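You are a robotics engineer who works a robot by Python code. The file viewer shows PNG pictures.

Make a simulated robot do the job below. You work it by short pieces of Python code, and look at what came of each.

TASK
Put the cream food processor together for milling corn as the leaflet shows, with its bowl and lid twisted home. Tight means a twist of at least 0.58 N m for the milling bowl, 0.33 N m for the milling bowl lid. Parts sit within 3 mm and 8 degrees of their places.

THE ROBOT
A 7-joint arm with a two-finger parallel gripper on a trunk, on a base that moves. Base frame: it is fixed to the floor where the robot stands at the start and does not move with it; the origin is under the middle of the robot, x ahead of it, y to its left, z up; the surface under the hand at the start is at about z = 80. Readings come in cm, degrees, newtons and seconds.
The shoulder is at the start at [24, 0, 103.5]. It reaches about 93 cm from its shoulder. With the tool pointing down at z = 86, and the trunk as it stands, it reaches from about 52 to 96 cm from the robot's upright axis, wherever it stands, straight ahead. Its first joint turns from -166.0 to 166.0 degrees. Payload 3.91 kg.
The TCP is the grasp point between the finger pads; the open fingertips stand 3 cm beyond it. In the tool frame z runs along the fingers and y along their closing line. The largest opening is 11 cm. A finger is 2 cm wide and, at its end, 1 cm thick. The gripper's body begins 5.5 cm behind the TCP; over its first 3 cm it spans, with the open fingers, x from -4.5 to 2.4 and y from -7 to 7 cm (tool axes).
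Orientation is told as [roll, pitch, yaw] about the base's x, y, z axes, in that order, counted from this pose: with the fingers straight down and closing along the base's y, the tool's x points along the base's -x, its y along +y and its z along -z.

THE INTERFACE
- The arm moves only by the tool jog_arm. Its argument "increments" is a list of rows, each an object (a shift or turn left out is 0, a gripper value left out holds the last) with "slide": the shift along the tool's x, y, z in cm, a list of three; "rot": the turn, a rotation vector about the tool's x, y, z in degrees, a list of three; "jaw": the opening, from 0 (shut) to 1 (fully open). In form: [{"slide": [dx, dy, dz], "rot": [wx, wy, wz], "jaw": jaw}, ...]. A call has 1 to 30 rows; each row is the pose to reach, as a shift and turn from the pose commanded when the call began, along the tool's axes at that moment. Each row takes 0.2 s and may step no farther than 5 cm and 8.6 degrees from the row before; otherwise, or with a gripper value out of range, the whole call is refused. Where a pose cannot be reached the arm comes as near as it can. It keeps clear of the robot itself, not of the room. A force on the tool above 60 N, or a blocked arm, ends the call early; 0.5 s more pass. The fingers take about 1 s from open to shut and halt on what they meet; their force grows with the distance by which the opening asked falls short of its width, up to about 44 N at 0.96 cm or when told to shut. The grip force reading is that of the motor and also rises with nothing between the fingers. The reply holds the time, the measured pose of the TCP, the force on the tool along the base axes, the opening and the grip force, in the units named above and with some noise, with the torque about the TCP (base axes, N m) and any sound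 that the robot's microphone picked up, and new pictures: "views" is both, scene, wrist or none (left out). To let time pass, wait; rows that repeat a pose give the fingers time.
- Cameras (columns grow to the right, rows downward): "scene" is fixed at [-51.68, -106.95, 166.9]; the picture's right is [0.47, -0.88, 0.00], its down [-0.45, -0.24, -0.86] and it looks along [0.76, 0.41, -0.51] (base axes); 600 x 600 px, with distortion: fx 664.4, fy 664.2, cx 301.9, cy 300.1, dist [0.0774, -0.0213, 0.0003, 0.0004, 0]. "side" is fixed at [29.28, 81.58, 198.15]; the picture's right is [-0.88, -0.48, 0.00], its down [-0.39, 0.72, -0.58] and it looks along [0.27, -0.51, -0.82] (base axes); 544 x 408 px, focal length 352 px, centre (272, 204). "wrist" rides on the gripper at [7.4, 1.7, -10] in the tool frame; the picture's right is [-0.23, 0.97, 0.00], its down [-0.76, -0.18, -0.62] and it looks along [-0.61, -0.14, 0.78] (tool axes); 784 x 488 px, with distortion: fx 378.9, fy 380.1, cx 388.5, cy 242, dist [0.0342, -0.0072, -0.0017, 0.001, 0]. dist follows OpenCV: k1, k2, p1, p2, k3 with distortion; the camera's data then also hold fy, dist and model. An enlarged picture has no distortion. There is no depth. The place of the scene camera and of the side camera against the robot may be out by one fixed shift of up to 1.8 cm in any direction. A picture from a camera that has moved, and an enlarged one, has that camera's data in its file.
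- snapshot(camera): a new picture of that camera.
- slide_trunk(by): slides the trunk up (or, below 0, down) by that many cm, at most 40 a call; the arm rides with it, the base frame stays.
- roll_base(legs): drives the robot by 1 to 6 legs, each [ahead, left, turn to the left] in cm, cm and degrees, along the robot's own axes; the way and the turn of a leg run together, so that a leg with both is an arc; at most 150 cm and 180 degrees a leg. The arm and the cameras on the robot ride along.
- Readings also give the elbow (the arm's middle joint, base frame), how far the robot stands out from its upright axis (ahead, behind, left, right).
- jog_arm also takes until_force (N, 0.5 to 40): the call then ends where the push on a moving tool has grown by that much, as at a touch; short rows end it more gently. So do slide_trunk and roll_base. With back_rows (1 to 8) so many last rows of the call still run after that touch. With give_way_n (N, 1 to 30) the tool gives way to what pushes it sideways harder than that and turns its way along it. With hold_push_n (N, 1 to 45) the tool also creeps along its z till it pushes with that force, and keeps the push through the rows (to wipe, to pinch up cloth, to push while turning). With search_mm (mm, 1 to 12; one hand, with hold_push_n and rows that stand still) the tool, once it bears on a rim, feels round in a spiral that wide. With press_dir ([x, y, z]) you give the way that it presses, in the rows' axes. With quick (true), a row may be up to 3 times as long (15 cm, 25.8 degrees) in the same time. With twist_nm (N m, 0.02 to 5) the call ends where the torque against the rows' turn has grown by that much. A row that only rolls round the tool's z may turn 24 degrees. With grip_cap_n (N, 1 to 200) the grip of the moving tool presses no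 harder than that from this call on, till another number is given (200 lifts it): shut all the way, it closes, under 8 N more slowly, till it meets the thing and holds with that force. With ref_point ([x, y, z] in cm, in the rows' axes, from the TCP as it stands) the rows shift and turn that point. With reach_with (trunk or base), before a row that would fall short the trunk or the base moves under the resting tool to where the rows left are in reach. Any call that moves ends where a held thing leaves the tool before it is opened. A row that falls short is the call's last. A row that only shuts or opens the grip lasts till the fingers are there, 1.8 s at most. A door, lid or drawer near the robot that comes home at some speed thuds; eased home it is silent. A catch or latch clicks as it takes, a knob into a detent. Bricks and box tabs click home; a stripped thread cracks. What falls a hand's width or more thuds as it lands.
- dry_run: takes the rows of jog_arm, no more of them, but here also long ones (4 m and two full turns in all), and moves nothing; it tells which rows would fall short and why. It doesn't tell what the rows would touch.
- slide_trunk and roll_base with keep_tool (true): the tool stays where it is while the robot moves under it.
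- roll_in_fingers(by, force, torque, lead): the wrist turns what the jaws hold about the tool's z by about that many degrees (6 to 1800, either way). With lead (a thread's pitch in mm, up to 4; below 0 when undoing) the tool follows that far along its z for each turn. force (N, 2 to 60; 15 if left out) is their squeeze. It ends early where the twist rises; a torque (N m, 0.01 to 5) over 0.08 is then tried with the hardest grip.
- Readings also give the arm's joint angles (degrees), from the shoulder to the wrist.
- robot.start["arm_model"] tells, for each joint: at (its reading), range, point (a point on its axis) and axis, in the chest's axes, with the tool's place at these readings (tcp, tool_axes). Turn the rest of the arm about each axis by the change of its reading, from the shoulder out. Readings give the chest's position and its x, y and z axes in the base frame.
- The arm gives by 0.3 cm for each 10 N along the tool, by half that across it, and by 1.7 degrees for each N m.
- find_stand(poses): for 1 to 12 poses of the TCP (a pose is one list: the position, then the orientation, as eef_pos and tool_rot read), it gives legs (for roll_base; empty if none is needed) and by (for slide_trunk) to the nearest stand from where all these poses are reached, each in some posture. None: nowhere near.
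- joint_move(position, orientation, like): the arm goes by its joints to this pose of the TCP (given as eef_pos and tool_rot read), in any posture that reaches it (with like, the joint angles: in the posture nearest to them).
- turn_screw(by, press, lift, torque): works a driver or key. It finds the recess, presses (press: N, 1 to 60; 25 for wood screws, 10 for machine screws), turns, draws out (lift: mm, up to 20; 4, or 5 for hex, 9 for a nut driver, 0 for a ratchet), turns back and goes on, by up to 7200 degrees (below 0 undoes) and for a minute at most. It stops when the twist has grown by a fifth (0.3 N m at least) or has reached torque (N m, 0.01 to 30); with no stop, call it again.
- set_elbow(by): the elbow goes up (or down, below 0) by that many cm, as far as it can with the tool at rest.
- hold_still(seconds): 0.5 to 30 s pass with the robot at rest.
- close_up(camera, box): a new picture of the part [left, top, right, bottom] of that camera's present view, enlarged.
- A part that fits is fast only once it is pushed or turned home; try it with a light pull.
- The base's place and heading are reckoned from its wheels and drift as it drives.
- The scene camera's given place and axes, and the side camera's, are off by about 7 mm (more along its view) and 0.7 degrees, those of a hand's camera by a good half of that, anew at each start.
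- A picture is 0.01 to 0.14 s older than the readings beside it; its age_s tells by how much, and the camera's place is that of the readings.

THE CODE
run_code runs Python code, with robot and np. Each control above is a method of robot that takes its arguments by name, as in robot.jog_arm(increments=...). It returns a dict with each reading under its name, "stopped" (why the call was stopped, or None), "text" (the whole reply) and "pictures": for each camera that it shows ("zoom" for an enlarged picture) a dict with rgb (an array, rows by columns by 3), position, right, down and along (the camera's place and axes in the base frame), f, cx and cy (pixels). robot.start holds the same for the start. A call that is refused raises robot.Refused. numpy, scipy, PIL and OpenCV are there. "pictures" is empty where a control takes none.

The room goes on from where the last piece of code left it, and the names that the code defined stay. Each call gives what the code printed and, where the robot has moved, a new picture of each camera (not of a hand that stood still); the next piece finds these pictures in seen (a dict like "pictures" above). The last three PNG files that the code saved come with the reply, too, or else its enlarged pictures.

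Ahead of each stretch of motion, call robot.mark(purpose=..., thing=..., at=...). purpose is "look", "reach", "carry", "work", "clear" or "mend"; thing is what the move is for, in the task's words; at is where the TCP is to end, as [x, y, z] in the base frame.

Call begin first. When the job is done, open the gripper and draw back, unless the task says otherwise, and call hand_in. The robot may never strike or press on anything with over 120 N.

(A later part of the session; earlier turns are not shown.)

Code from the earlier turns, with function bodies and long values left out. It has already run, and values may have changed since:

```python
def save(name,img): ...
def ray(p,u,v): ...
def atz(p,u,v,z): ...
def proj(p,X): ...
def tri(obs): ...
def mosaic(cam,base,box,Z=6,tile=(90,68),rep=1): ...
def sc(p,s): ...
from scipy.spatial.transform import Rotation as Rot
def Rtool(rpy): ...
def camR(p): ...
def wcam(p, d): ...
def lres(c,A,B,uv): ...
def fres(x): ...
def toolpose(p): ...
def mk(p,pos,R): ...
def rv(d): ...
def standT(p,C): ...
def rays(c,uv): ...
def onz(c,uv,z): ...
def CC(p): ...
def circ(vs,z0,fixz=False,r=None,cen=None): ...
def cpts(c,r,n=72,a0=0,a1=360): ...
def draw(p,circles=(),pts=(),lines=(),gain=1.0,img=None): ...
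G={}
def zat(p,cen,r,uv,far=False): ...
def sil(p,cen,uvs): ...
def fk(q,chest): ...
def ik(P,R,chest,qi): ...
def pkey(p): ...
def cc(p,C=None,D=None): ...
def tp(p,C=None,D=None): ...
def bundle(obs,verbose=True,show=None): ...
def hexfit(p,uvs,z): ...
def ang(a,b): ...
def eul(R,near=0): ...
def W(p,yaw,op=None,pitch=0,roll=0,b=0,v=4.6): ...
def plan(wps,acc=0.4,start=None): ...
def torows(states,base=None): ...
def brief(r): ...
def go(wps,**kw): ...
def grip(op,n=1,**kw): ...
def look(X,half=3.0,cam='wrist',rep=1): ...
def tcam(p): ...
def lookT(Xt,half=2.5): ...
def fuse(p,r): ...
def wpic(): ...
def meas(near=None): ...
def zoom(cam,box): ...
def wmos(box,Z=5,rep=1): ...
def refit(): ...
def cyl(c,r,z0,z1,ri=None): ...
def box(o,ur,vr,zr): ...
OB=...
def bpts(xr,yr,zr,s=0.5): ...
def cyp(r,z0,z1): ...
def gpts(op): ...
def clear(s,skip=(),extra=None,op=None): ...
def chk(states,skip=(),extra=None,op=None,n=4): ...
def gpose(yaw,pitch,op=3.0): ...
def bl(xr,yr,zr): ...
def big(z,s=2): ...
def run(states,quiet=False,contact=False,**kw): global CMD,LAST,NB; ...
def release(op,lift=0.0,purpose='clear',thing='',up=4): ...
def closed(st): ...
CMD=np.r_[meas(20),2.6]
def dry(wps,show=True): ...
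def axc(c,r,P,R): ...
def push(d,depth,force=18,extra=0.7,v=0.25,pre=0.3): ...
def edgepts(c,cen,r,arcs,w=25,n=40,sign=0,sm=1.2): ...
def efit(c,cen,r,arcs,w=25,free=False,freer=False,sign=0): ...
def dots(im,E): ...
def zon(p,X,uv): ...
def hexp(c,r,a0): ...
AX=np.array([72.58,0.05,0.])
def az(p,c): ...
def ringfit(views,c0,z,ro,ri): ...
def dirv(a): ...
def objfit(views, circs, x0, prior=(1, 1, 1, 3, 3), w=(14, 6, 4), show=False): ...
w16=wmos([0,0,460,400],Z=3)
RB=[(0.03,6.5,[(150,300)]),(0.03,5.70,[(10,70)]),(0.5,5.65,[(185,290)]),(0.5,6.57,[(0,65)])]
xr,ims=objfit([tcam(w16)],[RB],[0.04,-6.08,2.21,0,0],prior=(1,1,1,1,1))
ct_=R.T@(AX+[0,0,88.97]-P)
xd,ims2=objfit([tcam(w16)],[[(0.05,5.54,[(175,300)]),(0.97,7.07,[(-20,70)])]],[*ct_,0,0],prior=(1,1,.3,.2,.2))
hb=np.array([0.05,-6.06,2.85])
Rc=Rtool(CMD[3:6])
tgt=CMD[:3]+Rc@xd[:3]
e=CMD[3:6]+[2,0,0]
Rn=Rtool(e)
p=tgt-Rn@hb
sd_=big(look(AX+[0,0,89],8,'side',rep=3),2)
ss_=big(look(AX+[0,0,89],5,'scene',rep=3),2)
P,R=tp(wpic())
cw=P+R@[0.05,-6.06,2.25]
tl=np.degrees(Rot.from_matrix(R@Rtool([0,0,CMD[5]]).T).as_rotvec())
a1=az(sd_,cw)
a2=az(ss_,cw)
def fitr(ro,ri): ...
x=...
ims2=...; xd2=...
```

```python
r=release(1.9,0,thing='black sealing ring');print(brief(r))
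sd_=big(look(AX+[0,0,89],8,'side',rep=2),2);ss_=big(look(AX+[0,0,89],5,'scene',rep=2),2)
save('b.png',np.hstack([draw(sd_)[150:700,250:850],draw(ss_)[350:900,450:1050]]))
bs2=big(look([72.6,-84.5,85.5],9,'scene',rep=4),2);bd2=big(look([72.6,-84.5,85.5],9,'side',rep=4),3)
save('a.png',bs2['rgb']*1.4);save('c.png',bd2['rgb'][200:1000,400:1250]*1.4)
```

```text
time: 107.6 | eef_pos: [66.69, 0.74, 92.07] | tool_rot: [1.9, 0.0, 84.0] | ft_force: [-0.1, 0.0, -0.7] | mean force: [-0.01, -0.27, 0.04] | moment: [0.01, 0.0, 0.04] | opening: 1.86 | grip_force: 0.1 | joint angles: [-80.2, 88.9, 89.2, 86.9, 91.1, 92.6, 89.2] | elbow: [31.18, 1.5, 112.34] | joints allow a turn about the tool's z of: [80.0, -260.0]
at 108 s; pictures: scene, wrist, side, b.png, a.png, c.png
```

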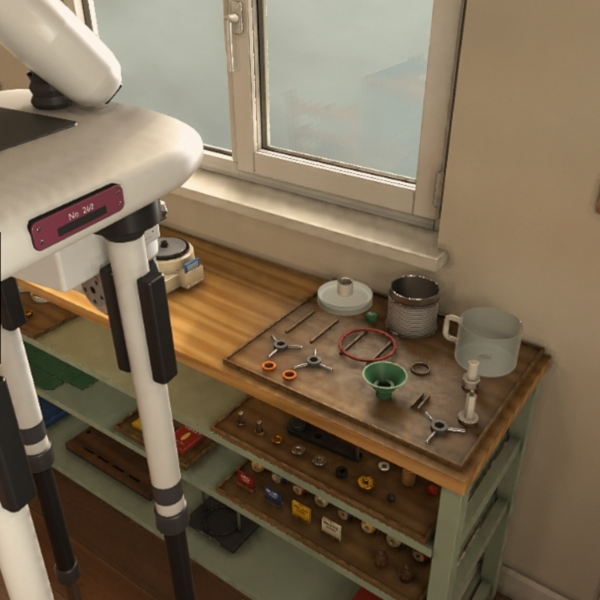

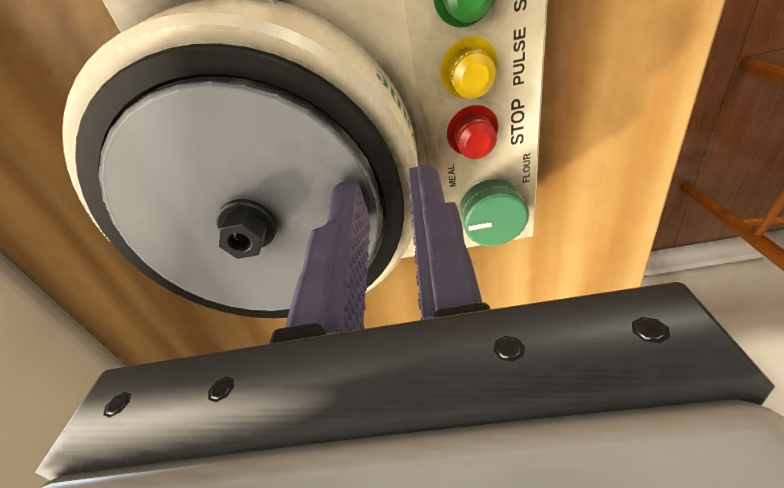

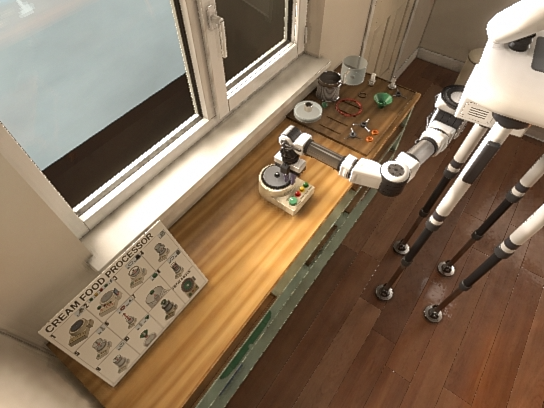

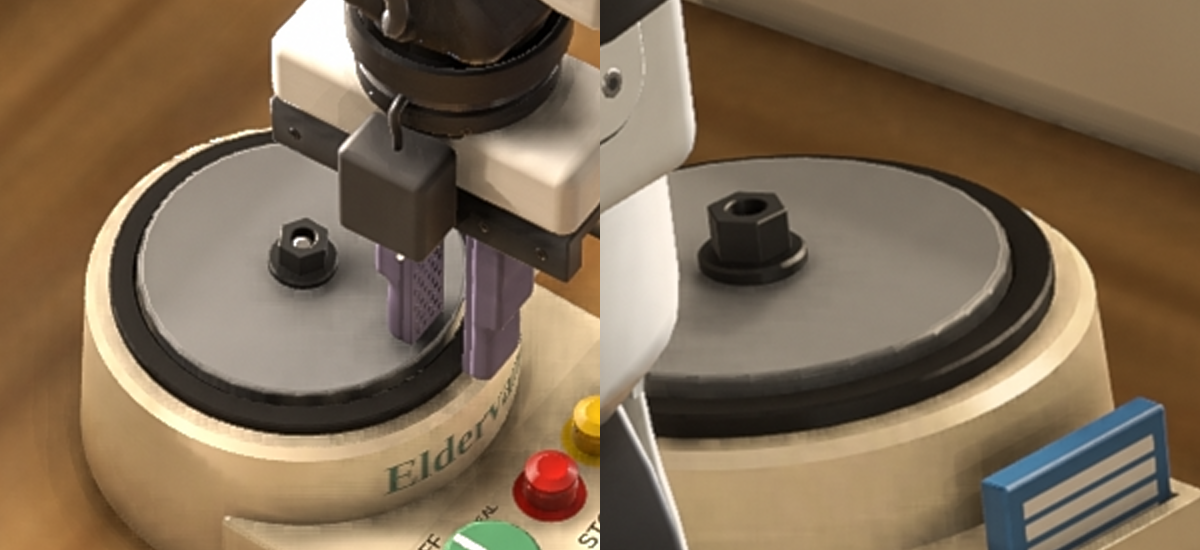

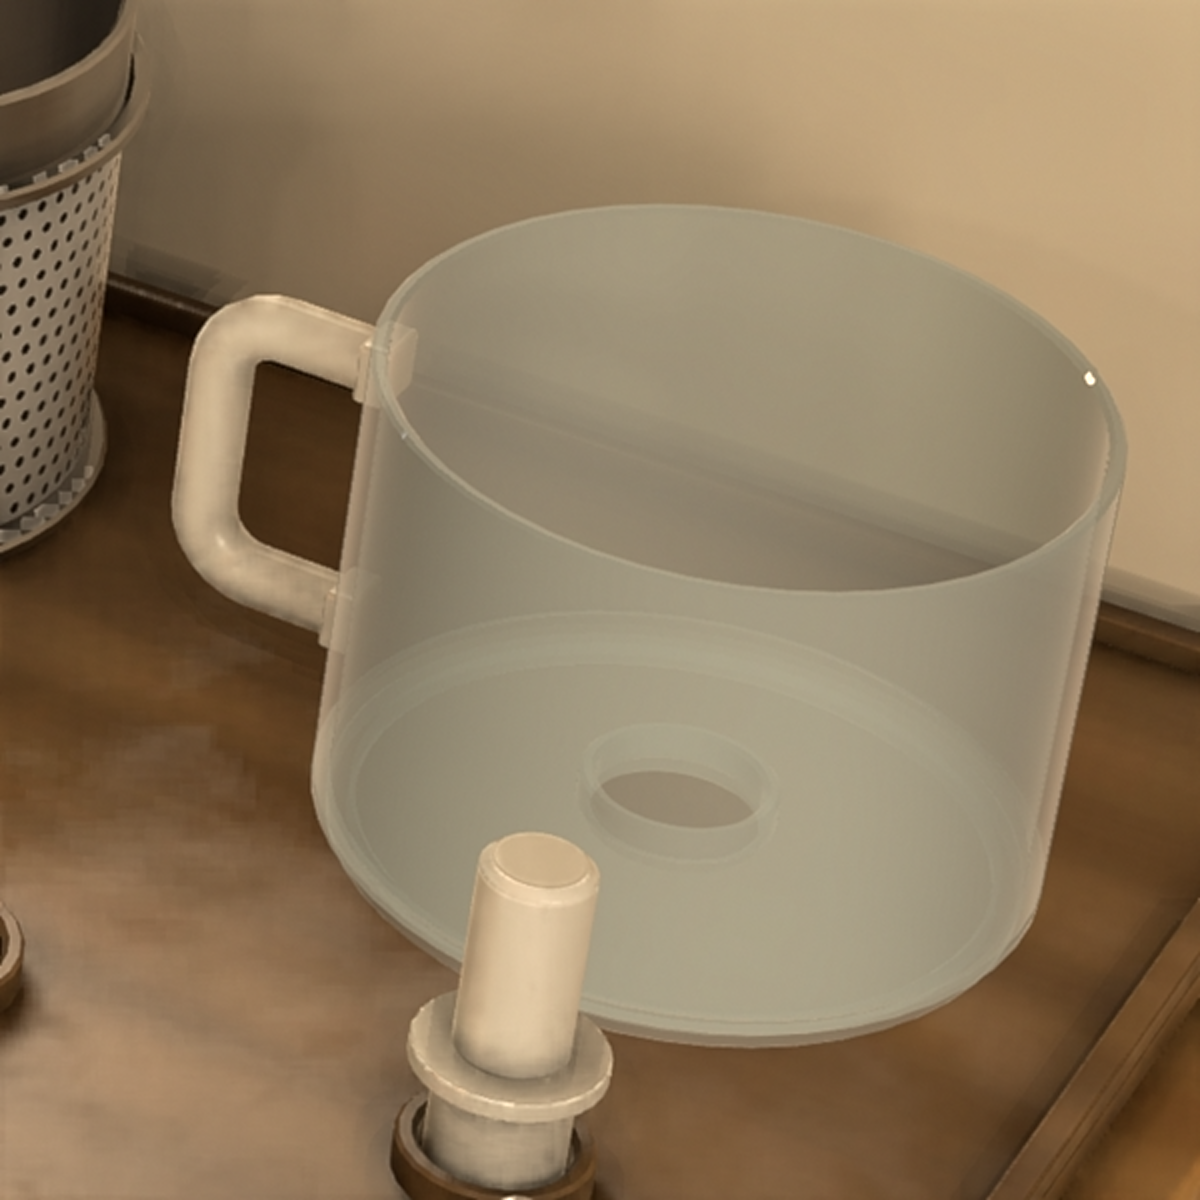

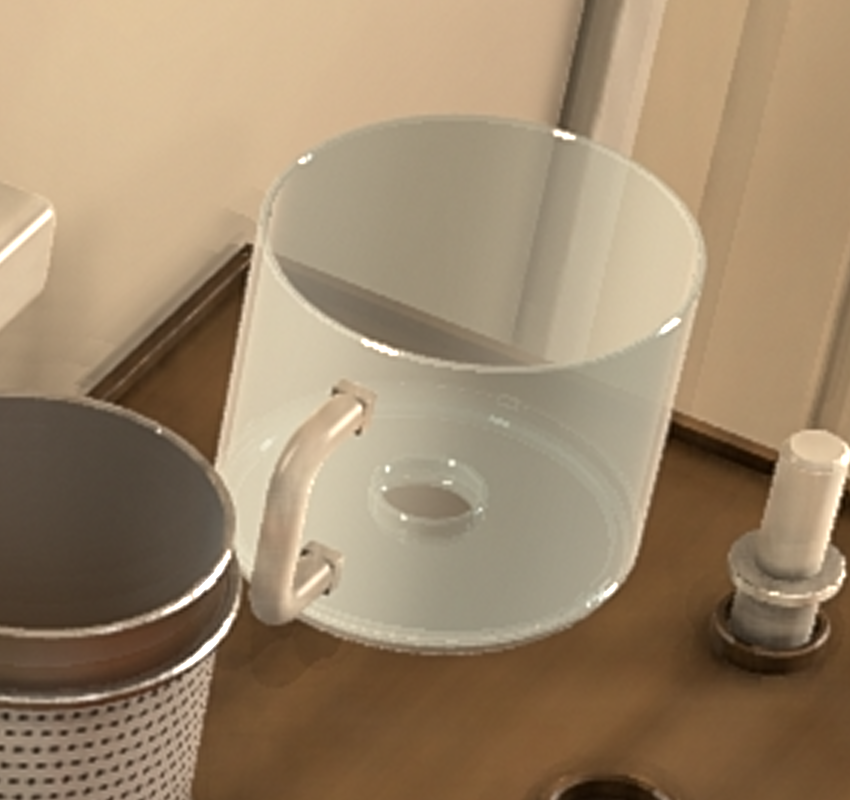

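```python
cb=G['bowlTop'][0];a1=az(bd2,cb);a2=az(bs2,cb)
for ro in (6.45,6.5):
    xb,ims=objfit([cc(bd2),cc(bs2)],[[(0,ro,[(a1+100,a1+260)])],[(0,ro,[(a2+100,a2+260)]),(-9.7,ro,[(a2+5,a2+60)])]],[*cb[:3],0,0],prior=(1,1,1,.02,.02),w=(10,5,4))
print(sil(bs2,xb,[(313,780),(1043,900)]),sil(bs2,xb,[(385,345),(1112,465)]))
print('bottom',zat(bs2,xb,6.48,(750,1048)),'collar',sil(bs2,xb,[(580,775),(780,790)]),'hole',sil(bs2,xb,[(596,775),(762,790)]),'collar top',zat(bs2,xb,1.45,(680,828)),'floor under',zat(bs2,xb,1.45,(680,771),far=True))
print('skirt inner',sil(bs2,xb,[(355,790),(992,880)]))
h=tri([(cc(bs2),385,362),(cc(bd2),353,405)]);h2=tri([(cc(bs2),215,420),(cc(bd2),283,520)]);print(h,h2,ang(xb[:3],h[0]),ang(xb[:3],h2[0]),np.linalg.norm(h2[0][:2]-xb[:2]))
save('a.png',ims[1])
```

```text
fit [ 72.53 -86.3   90.51   0.    -0.  ] med|r| px 0.46 n 126
fit [ 72.54 -86.3   90.46  -0.    -0.  ] med|r| px 0.77 n 137
dia 12.98 off 0.08 dia 12.51 off 0.02
bottom 81.0 collar dia 3.49 off 0.02 hole dia 2.91 off 0.00 collar top 82.1 floor under 81.38
skirt inner dia 11.28 off 0.00
(array([ 84.39, -79.39,  86.9 ]), [array([ 130.4, -193.3]), array([ 43., 154.])]) (array([ 84.82, -76.27,  84.57]), [array([ 134.9, -198.1]), array([ 47.7, 159.3])]) 30.2 39.2 15.85358245581165
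at 108 s; pictures: a.png
```

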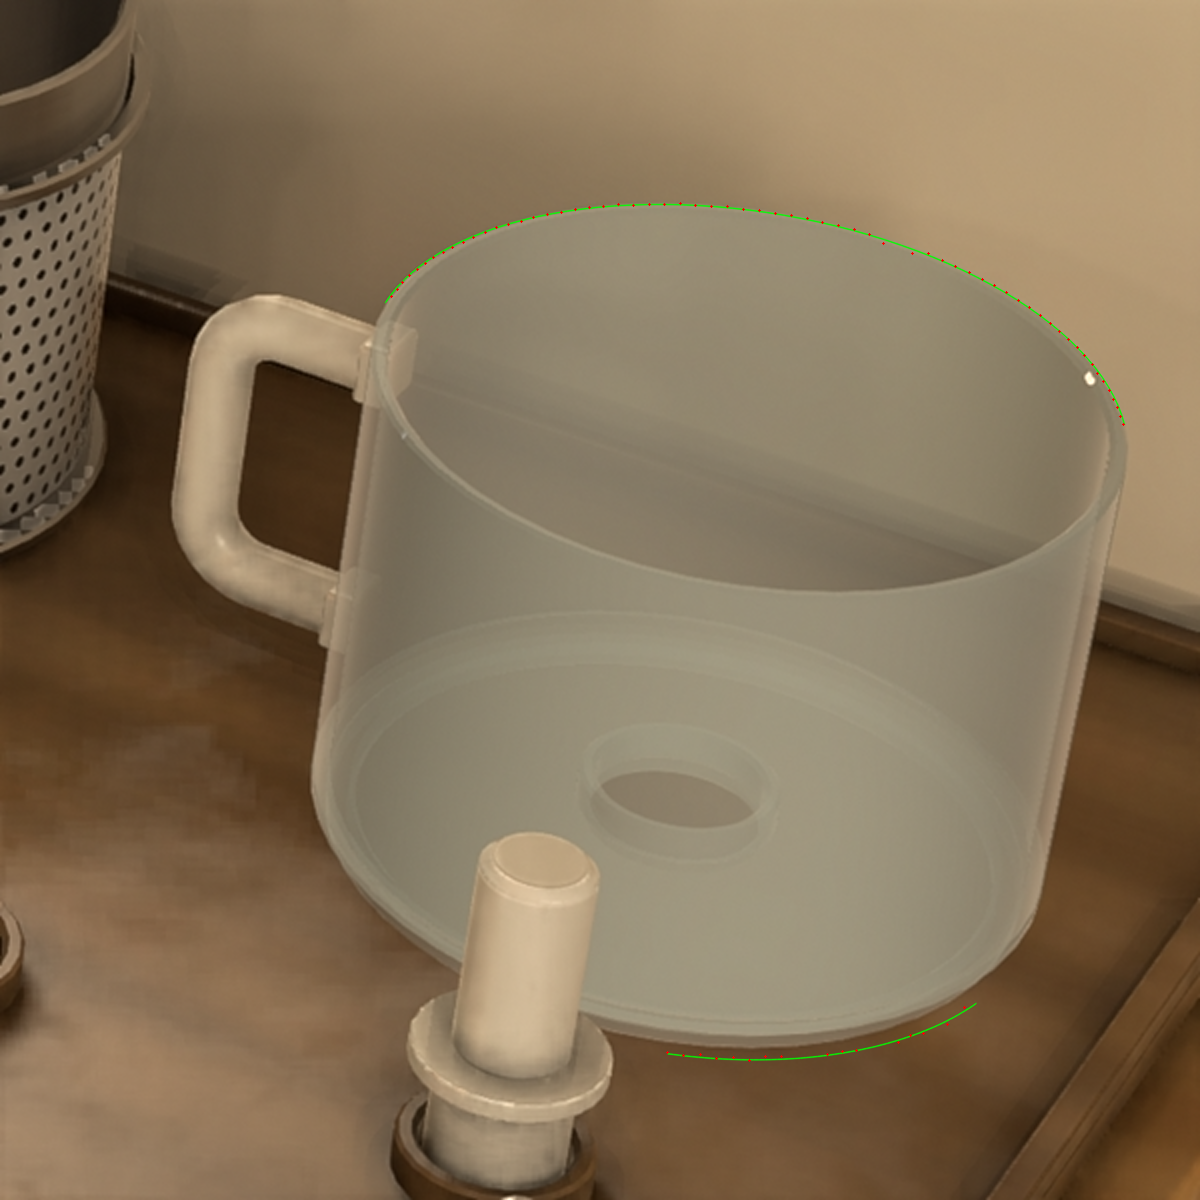

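```python
h=tri([(cc(bs2),385,362),(cc(bd2),753,605)]);h2=tri([(cc(bs2),215,420),(cc(bd2),683,720)]);print(h,h2,ang(xb[:3],h[0]),ang(xb[:3],h2[0]),np.linalg.norm(h2[0][:2]-xb[:2]))
del OB['bring'];OB['bring']=cyl(AX,6.6,87.9,88.6)
cb=np.array([72.53,-86.3,0]);ap=145;yy=ap+90;pg_=cb+6.33*dirv(ap)+[0,0,90.55]
wp=[W(CMD[:3]+[0,0,8],86,1.9,b=5),W(pg_+[0,0,10],yy,2.2,0,b=4),W(pg_+[0,0,3],yy,2.2,b=1,v=3),W(pg_,yy,2.0,v=1.5)]
st=dry(wp);chk(st[1:],n=5)
robot.mark(purpose='reach',thing='milling bowl',at=list(pg_))
r=run(closed(st))
w17=wmos([300,0,784,330],Z=3)
P,R=tp(w17);print(R.T@(cb+[0,0,90.48]-P))
save('a.png',draw(tcam(w17),circles=[[0,6.33,0.07,6.48],[0,6.33,8.45,1.45]],gain=1.2))
```

```text
(array([ 73.56, -79.74,  88.63]), [array([-0.5,  0.7]), array([-0.1, -0.6])]) (array([ 74.08, -76.74,  86.32]), [array([ 4. , -5.2]), array([1.1, 4.2])]) 81.2 80.9 9.67685519157337
25 every row is in reach
clearance [('bowl', (0.64, 23)), ('push', (3.59, 23)), ('pinC', (4.64, 0)), ('disc', (5.21, 0)), ('handle', (5.22, 22))]
time: 113.7 | eef_pos: [67.4, -82.62, 90.61] | tool_rot: [0.1, 0.1, -125.1] | ft_force: [1.1, -1.0, 0.2] | mean force: [0.52, 0.03, -0.24] | moment: [0.01, 0.01, -0.04] | opening: 0.2 | grip_force: 44.5 | joint angles: [20.4, 95.1, 103.1, 54.6, 78.4, 82.3, -128.7] | elbow: [54.12, -49.32, 115.11] | joints allow a turn about the tool's z of: [300.0, -40.0]
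   rows 27 meas [ 67.38 -82.62  90.61   0.13   0.1  234.88] meas-cmd [ 0.04  0.05  0.06  0.13  0.1  -0.12]
[-0.05  6.33  0.15]
at 114 s; pictures: scene, wrist, side, a.png
```

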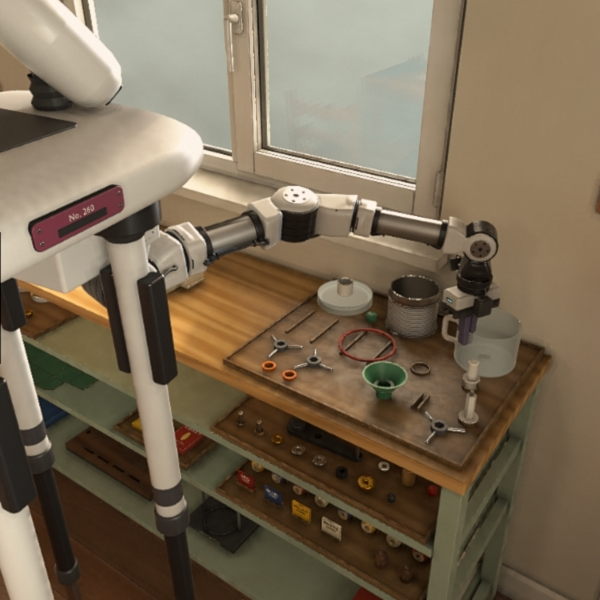

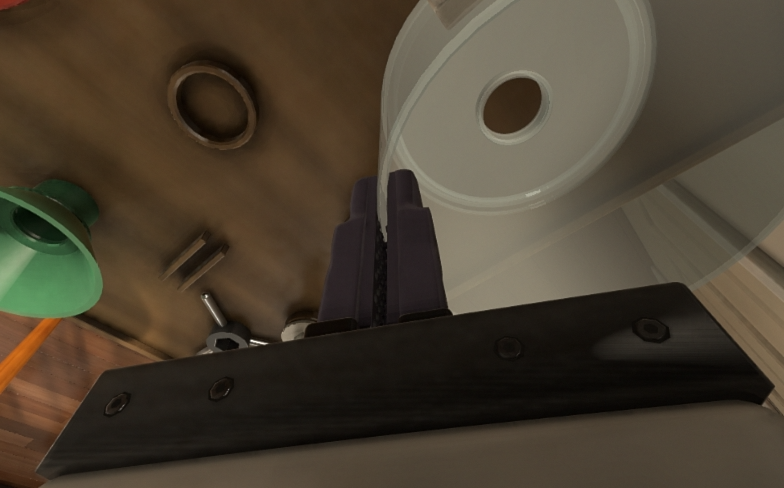

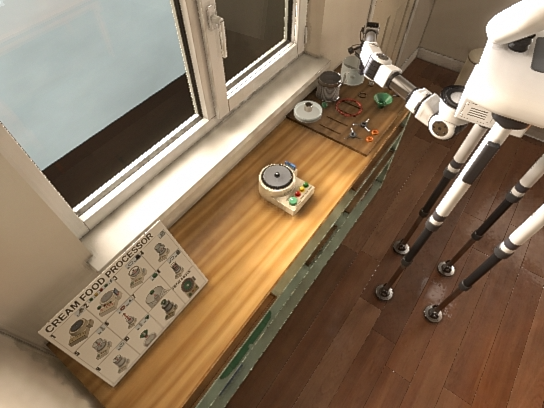

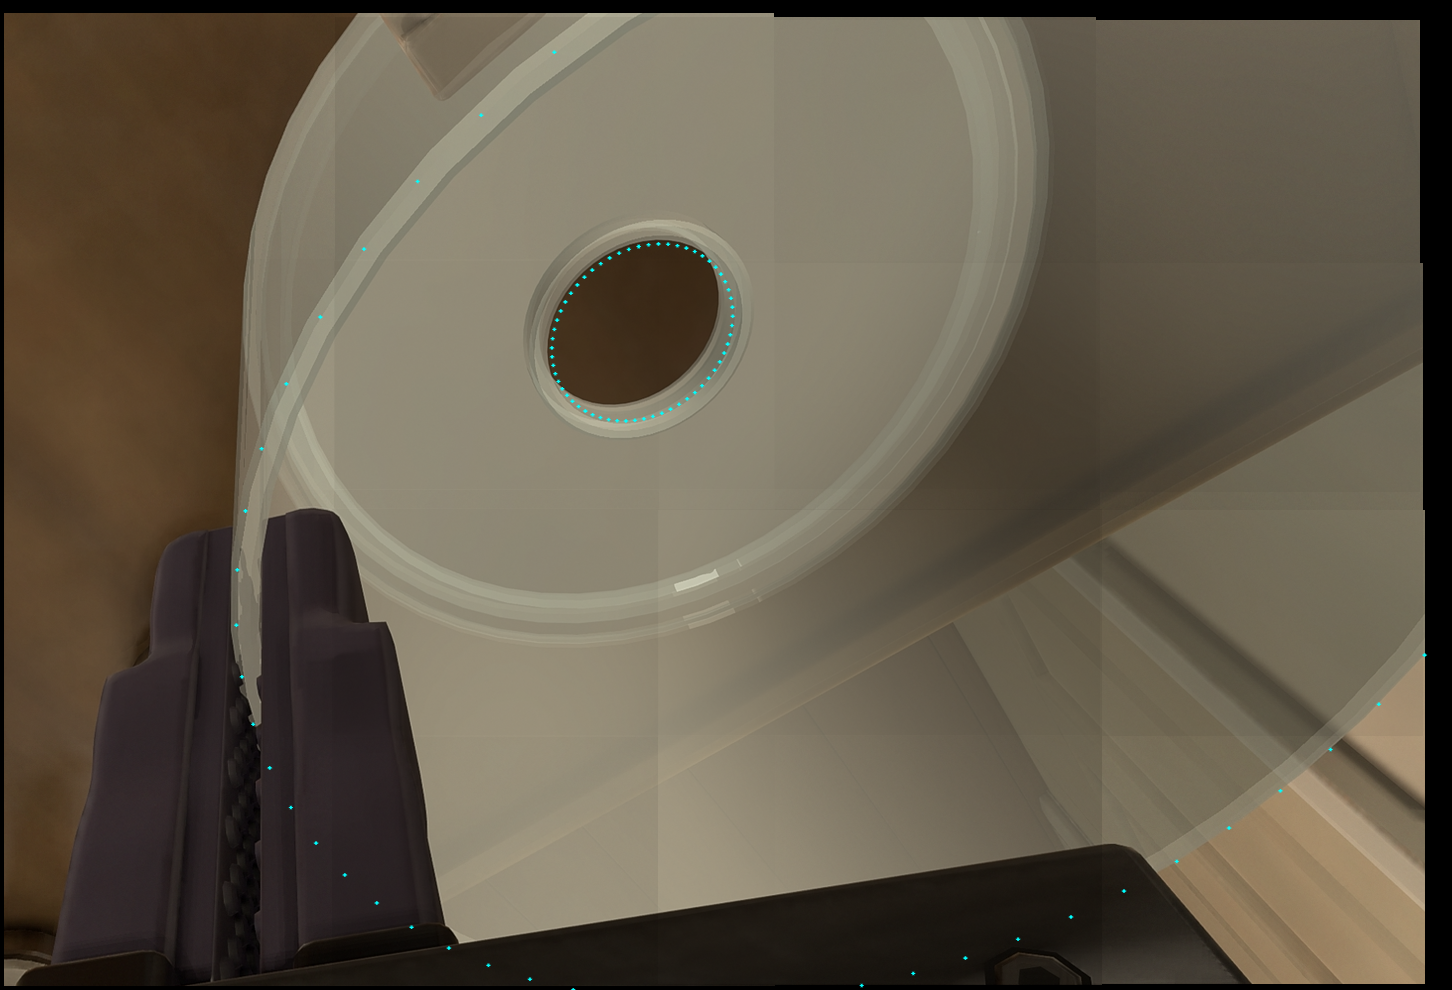

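```python
BC=[(8.4,1.46,[(-110,30)]),(9.1,1.46,[(70,210)]),(0.0,6.49,[(110,140)])]
xb0,ims=objfit([tcam(w17)],[BC],[0,6.3,0.1,0,0],prior=(1,1,.1,.2,.2),w=(8,5,3))
heldB=np.array([0.0,6.3,9.87])
BP=np.vstack([cpts([0,6.3,z],6.5,40) for z in (0.1,3,6,9.87)]+[[0,6.3,0]+Rtool([0,0,234.9]).T@(dirv(81)*r_)+[0,0,z] for r_ in (7.5,9,10.3) for z in (1.3,4.5,7.8)])
def at(c,yaw,held,z): 
    p=np.array([c[0],c[1],z])-Rtool([0,0,yaw])@held;return p
y2=146.1
wp=[W(CMD[:3]+[0,0,13.5],235,0,b=4,v=2.5),W(at([65,-62],215,heldB,94.3),215,b=10,v=3.8),W(at(AX,y2,heldB,94.3),y2,b=2.5,v=3.8),W(at(AX,y2,heldB,89.9),y2,v=1.5)]
st=dry(wp);chk(st[1:],skip=('bowl','handle','floor'),op=.2,extra=BP,n=6)
robot.mark(purpose='carry',thing='milling bowl',at=list(at(AX,y2,heldB,88.6)))
r=run(st)
w18=wmos([300,0,784,330],Z=3);P,R=tp(w18)
xb1,ims=objfit([tcam(w18)],[BC],xb0,prior=(1,1,.1,1,1),w=(10,5,3));print('axis in tool',R.T@(AX+[0,0,90.42]-P))
save('a.png',ims[0])
sd_=big(look(AX+[0,0,93],10,'side',rep=3),2);ss_=big(look(AX+[0,0,93],5,'scene',rep=3),2)
save('b.png',draw(sd_));save('c.png',draw(ss_))
```

```text
fit [ 0.1   6.28  0.05 -0.12 -0.38] med|r| px 0.53 n 129
33 every row is in reach
clearance [('disc', (1.29, 31)), ('bring', (1.3, 31)), ('dome', (1.98, 31)), ('push', (2.9, 1)), ('screen', (3.2, 7)), ('filt', (3.58, 31))]
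Traceback (most recent call last):
  File "code59", line 11, in <module>
    r=run(st)
  File "code34", line 5, in run
    assert len(states)<=30,len(states)
           ^^^^^^^^^^^^^^^
AssertionError: 33
at 114 s; pictures: scene, wrist, side
```

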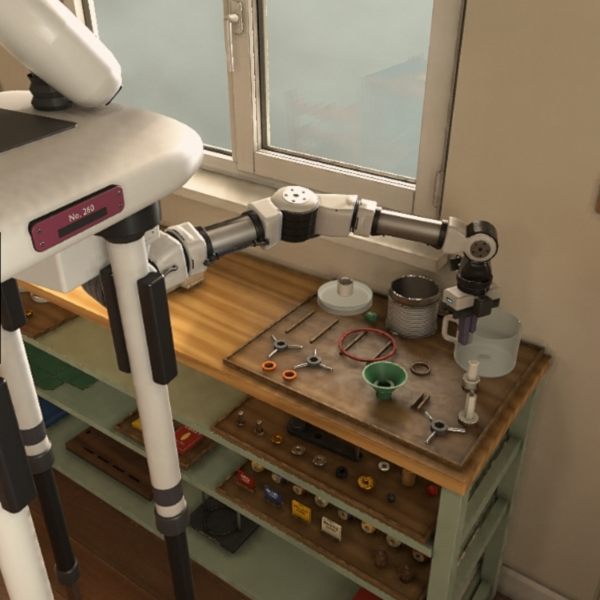

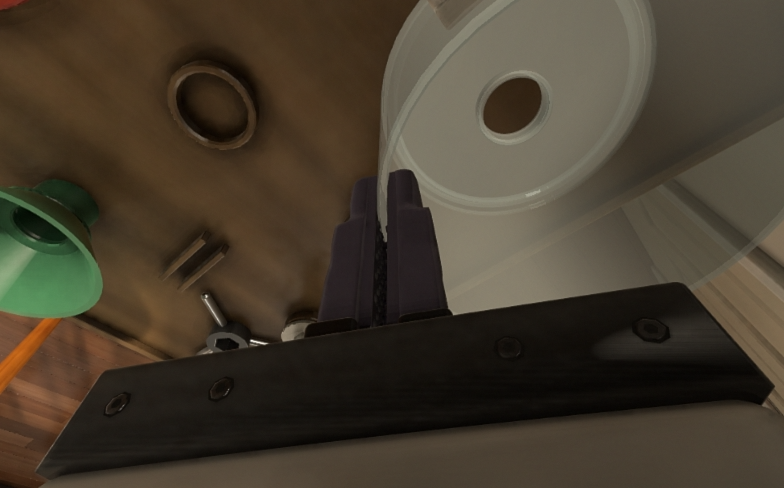

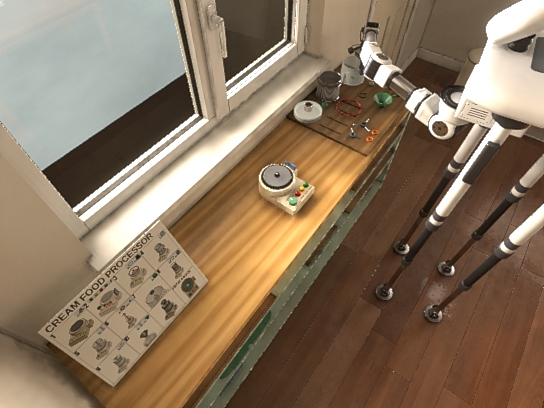

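```python
heldB=np.array([0.04,6.3,9.85])
wp=[W(CMD[:3]+[0,0,13.5],235,0,b=4,v=3),W(at([65,-62],215,heldB,94.3),215,b=10,v=4.4),W(at(AX,y2,heldB,94.3),y2,b=2.5,v=4.4),W(at(AX,y2,heldB,90.2),y2,v=1.8)]
st=dry(wp);chk(st[1:],skip=('bowl','handle','floor'),op=.2,extra=BP,n=6)
r=run(st)
w18=wmos([300,0,784,330],Z=3);P,R=tp(w18)
xb1,ims=objfit([tcam(w18)],[BC],xb0,prior=(1,1,.1,1,1),w=(10,5,3));print('axis in tool',R.T@(AX+[0,0,90.42]-P))
save('a.png',ims[0])
sd_=big(look(AX+[0,0,93],10,'side',rep=3),2);ss_=big(look(AX+[0,0,93],5,'scene',rep=3),2)
save('b.png',draw(sd_));save('c.png',draw(ss_))
```

```text
28 every row is in reach
clearance [('disc', (1.52, 26)), ('bring', (1.58, 26)), ('dome', (2.26, 26)), ('push', (2.9, 0)), ('screen', (3.19, 6)), ('filt', (3.79, 26))]
time: 119.7 | eef_pos: [76.02, 5.34, 100.07] | tool_rot: [0.0, 0.0, 146.3] | ft_force: [0.2, 0.0, -1.9] | moment: [0.12, -0.04, 0.0] | opening: 0.2 | grip_force: 43.4 | joint angles: [-62.7, 95.1, 85.7, 54.0, 88.4, 96.4, 42.0] | elbow: [41.26, -3.23, 116.25] | joints allow a turn about the tool's z of: [130.0, -210.0]
   rows 28 meas [ 76.     5.35 100.05  -0.04   0.02 146.37] meas-cmd [-0.06  0.05 -0.   -0.04  0.02  0.27]
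fit [ 0.16  6.2   0.05 -0.59 -0.73] med|r| px 0.46 n 125
axis in tool [0.09 6.32 9.62]
at 120 s; pictures: scene, wrist, side, a.png, b.png, c.png
```

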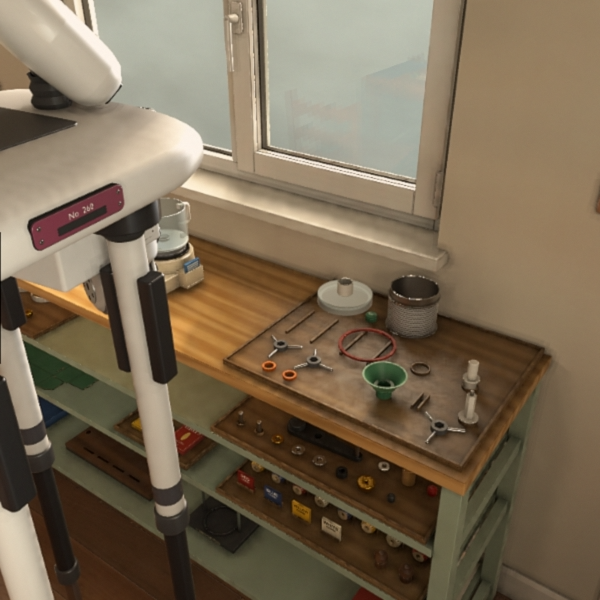

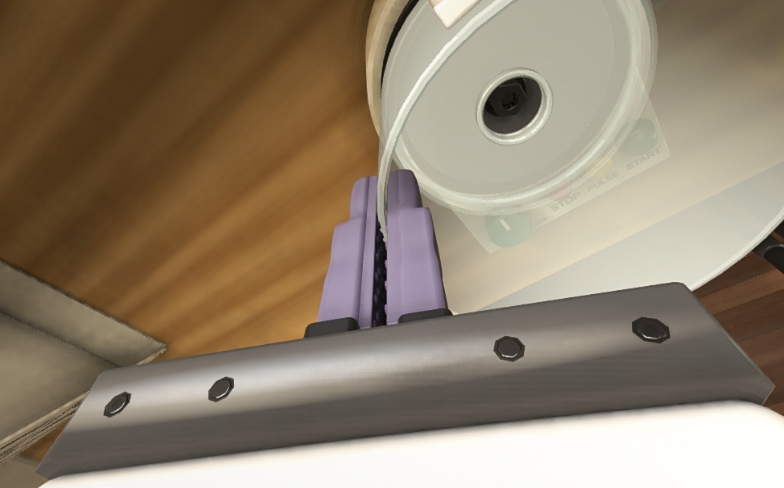

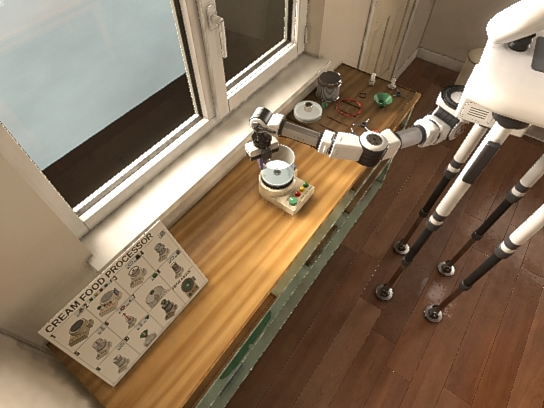

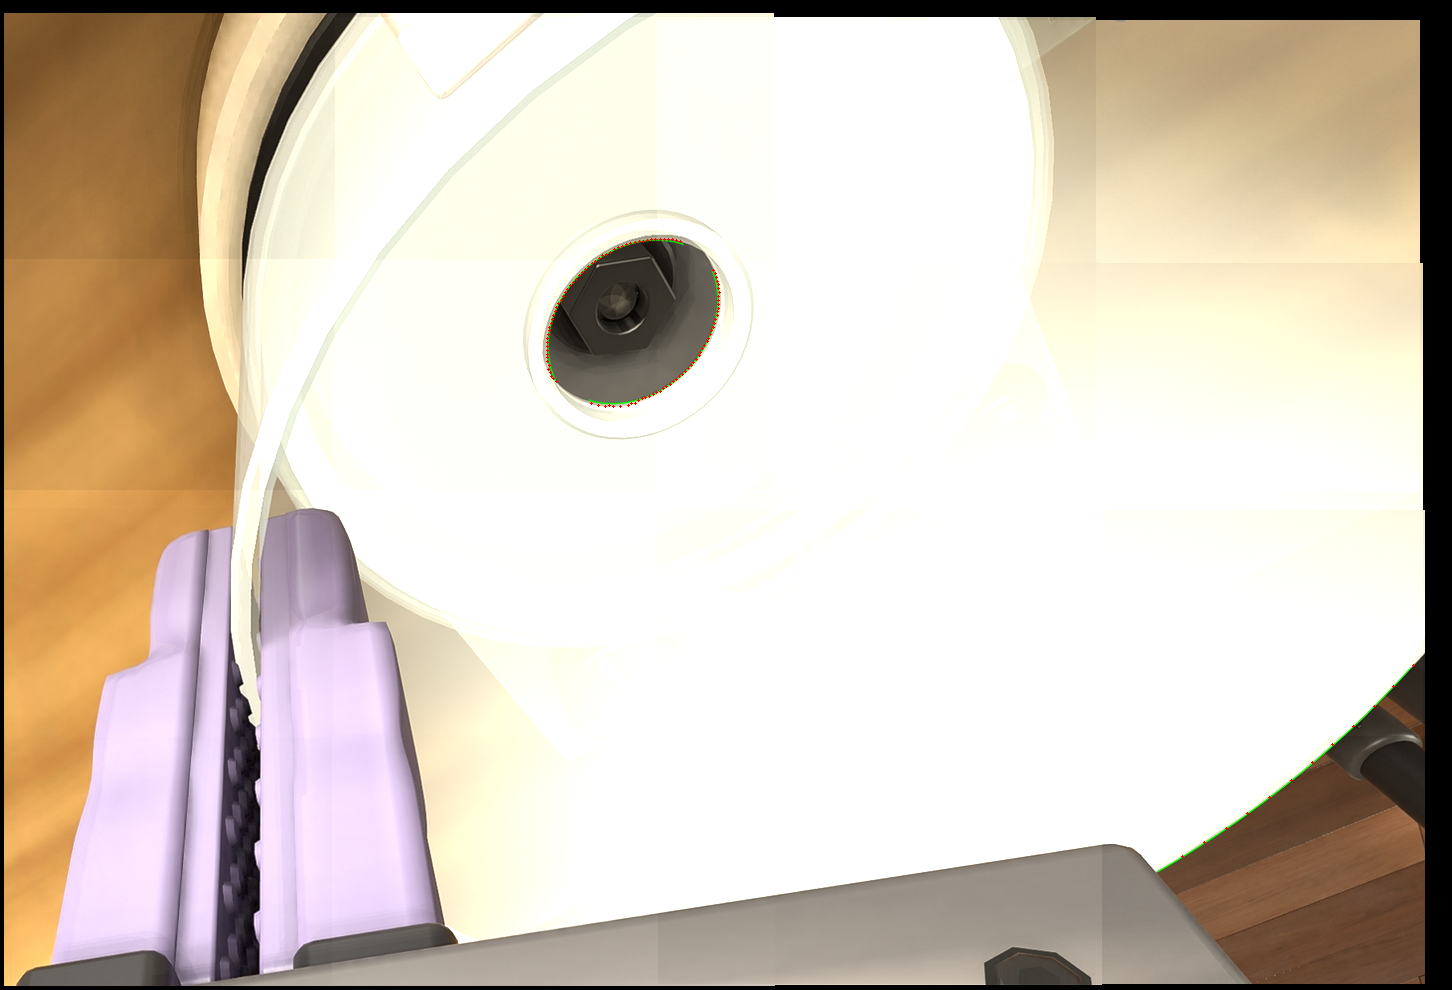

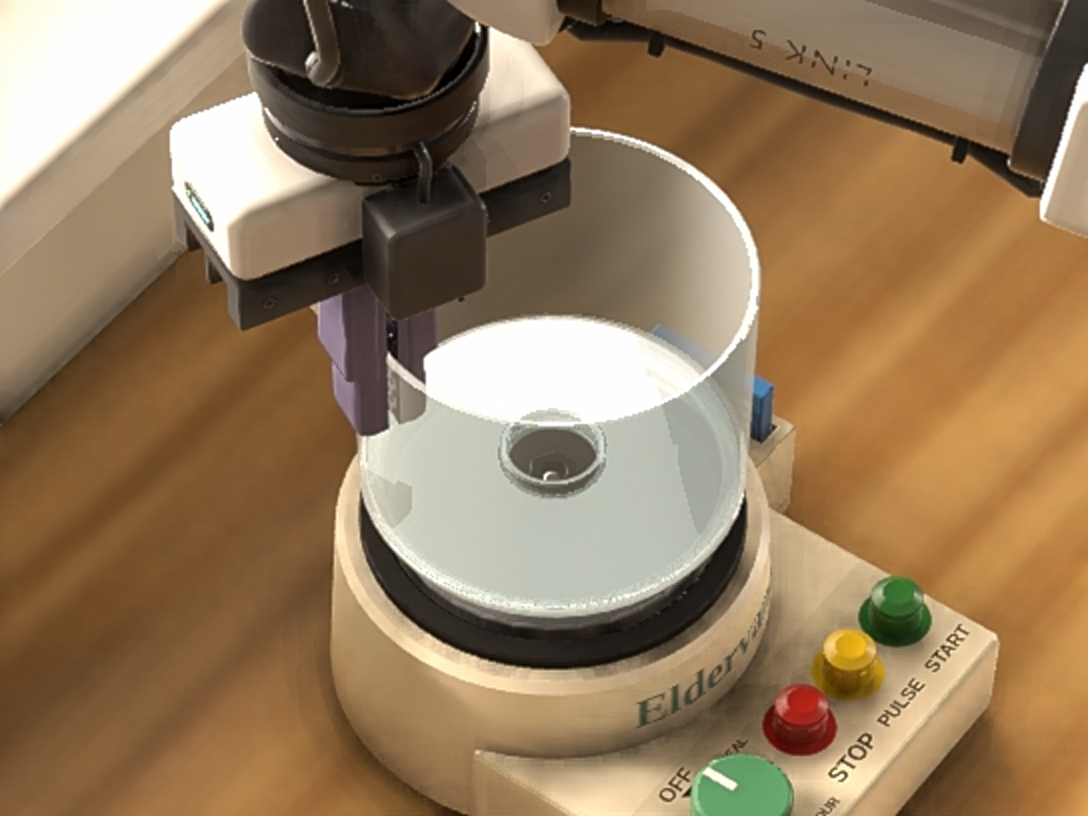

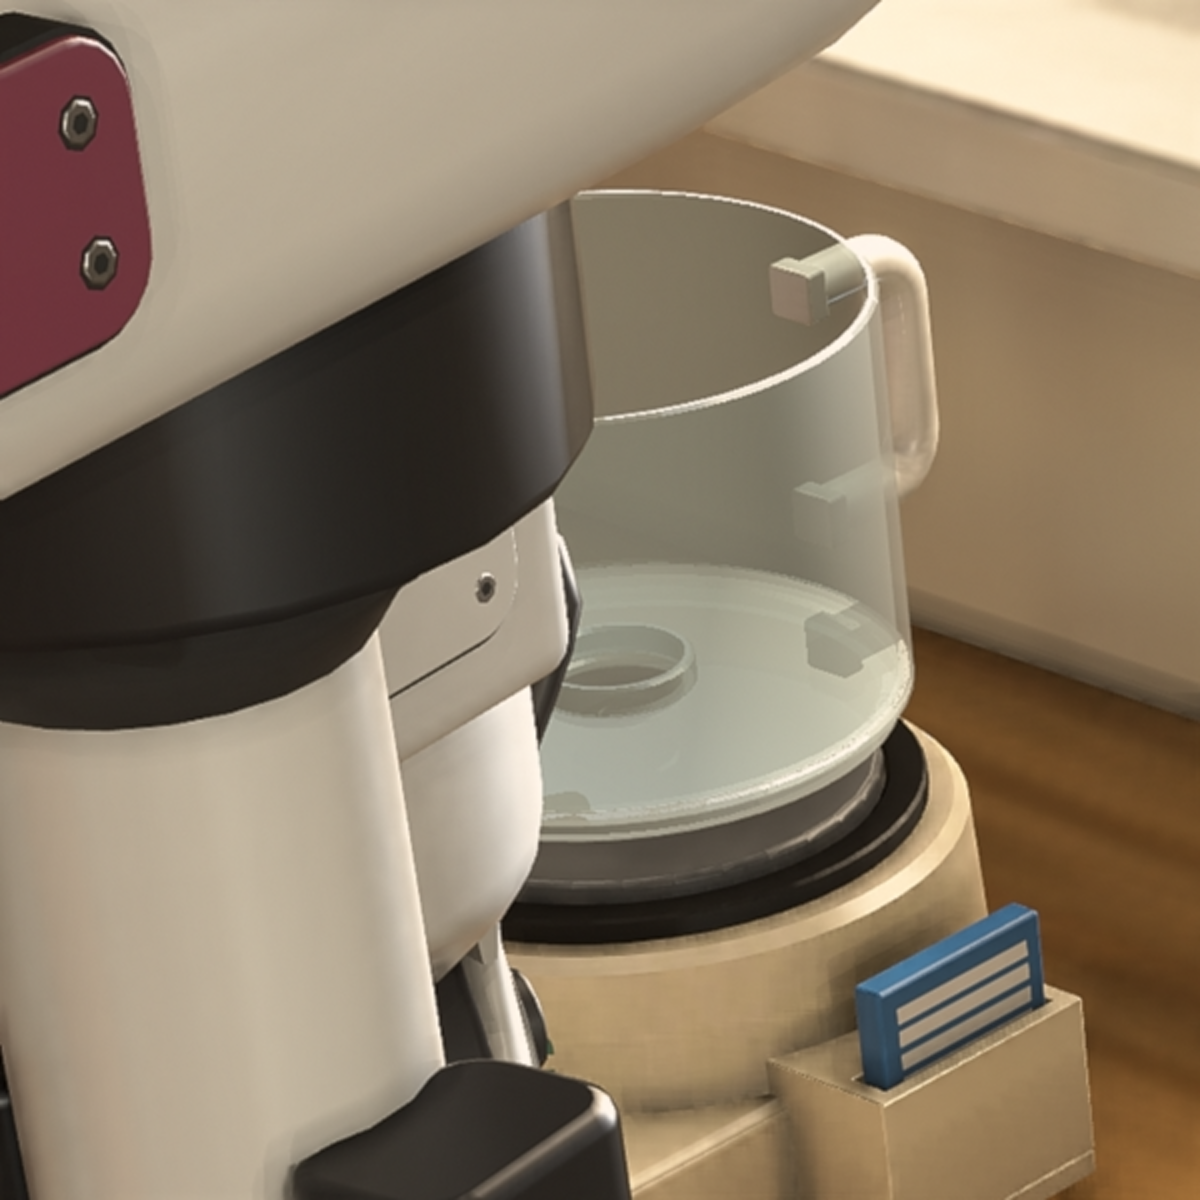

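```python
hx=hexfit(tcam(w18),[(597,266),(651,257),(676,298),(647,346),(593,354),(567,313)],9.62);print(hx,'hex world',(CMD[5]+180-hx[1]+30)%60-30)
ctool=np.r_[onz(tcam(w18),[(622,306)],9.62)[0]];print(ctool)
heldB=np.array([0.045,6.29,9.85])
d=R@(ctool-heldB);d[2]=0;print(d)
p=CMD[:3]+d;o=dict(roll=CMD[3],pitch=CMD[4])
robot.mark(purpose='work',thing='milling bowl',at=[p[0],p[1],88.6+9.85])
r=run(plan([W(p-[0,0,.8],CMD[5],v=.5,b=.2,**o),W(p-[0,0,2.4],CMD[5],v=.15,**o)]),until_force=5,contact=True)
print('bowl bottom z',r['eef_pos'][2]-9.85)
ss_=big(look(AX+[0,0,91],5,'scene',rep=3),2);save('c.png',draw(ss_)[400:950,480:1050].repeat(2,0).repeat(2,1))
```

```text
(array([0.11, 6.31]), -25.1, 0.894) hex world -8.706023210879152
[0.11 6.32 9.62]
[ 0.04 -0.06  0.  ]
time: 121.7 | eef_pos: [76.16, 5.37, 98.56] | tool_rot: [0.0, 0.0, 146.2] | ft_force: [-1.1, 0.0, -2.0] | moment: [0.03, -0.02, -0.05] | opening: 0.2 | grip_force: 44.5 | joint angles: [-62.9, 94.0, 86.3, 54.5, 88.8, 95.3, 41.8] | elbow: [40.87, -3.06, 115.47] | joints allow a turn about the tool's z of: [130.0, -210.0] | stopped in row 8: the force on the tool changed by as much as was asked; the commanded pose now lies on the row's line, as far along as the tool got
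   rows 13 meas [ 76.14   5.39  98.53   0.02   0.03 146.21] meas-cmd [0.05 0.13 0.88 0.03 0.02 0.02]
bowl bottom z 88.71000000000001
at 122 s; pictures: scene, wrist, side, c.png
```

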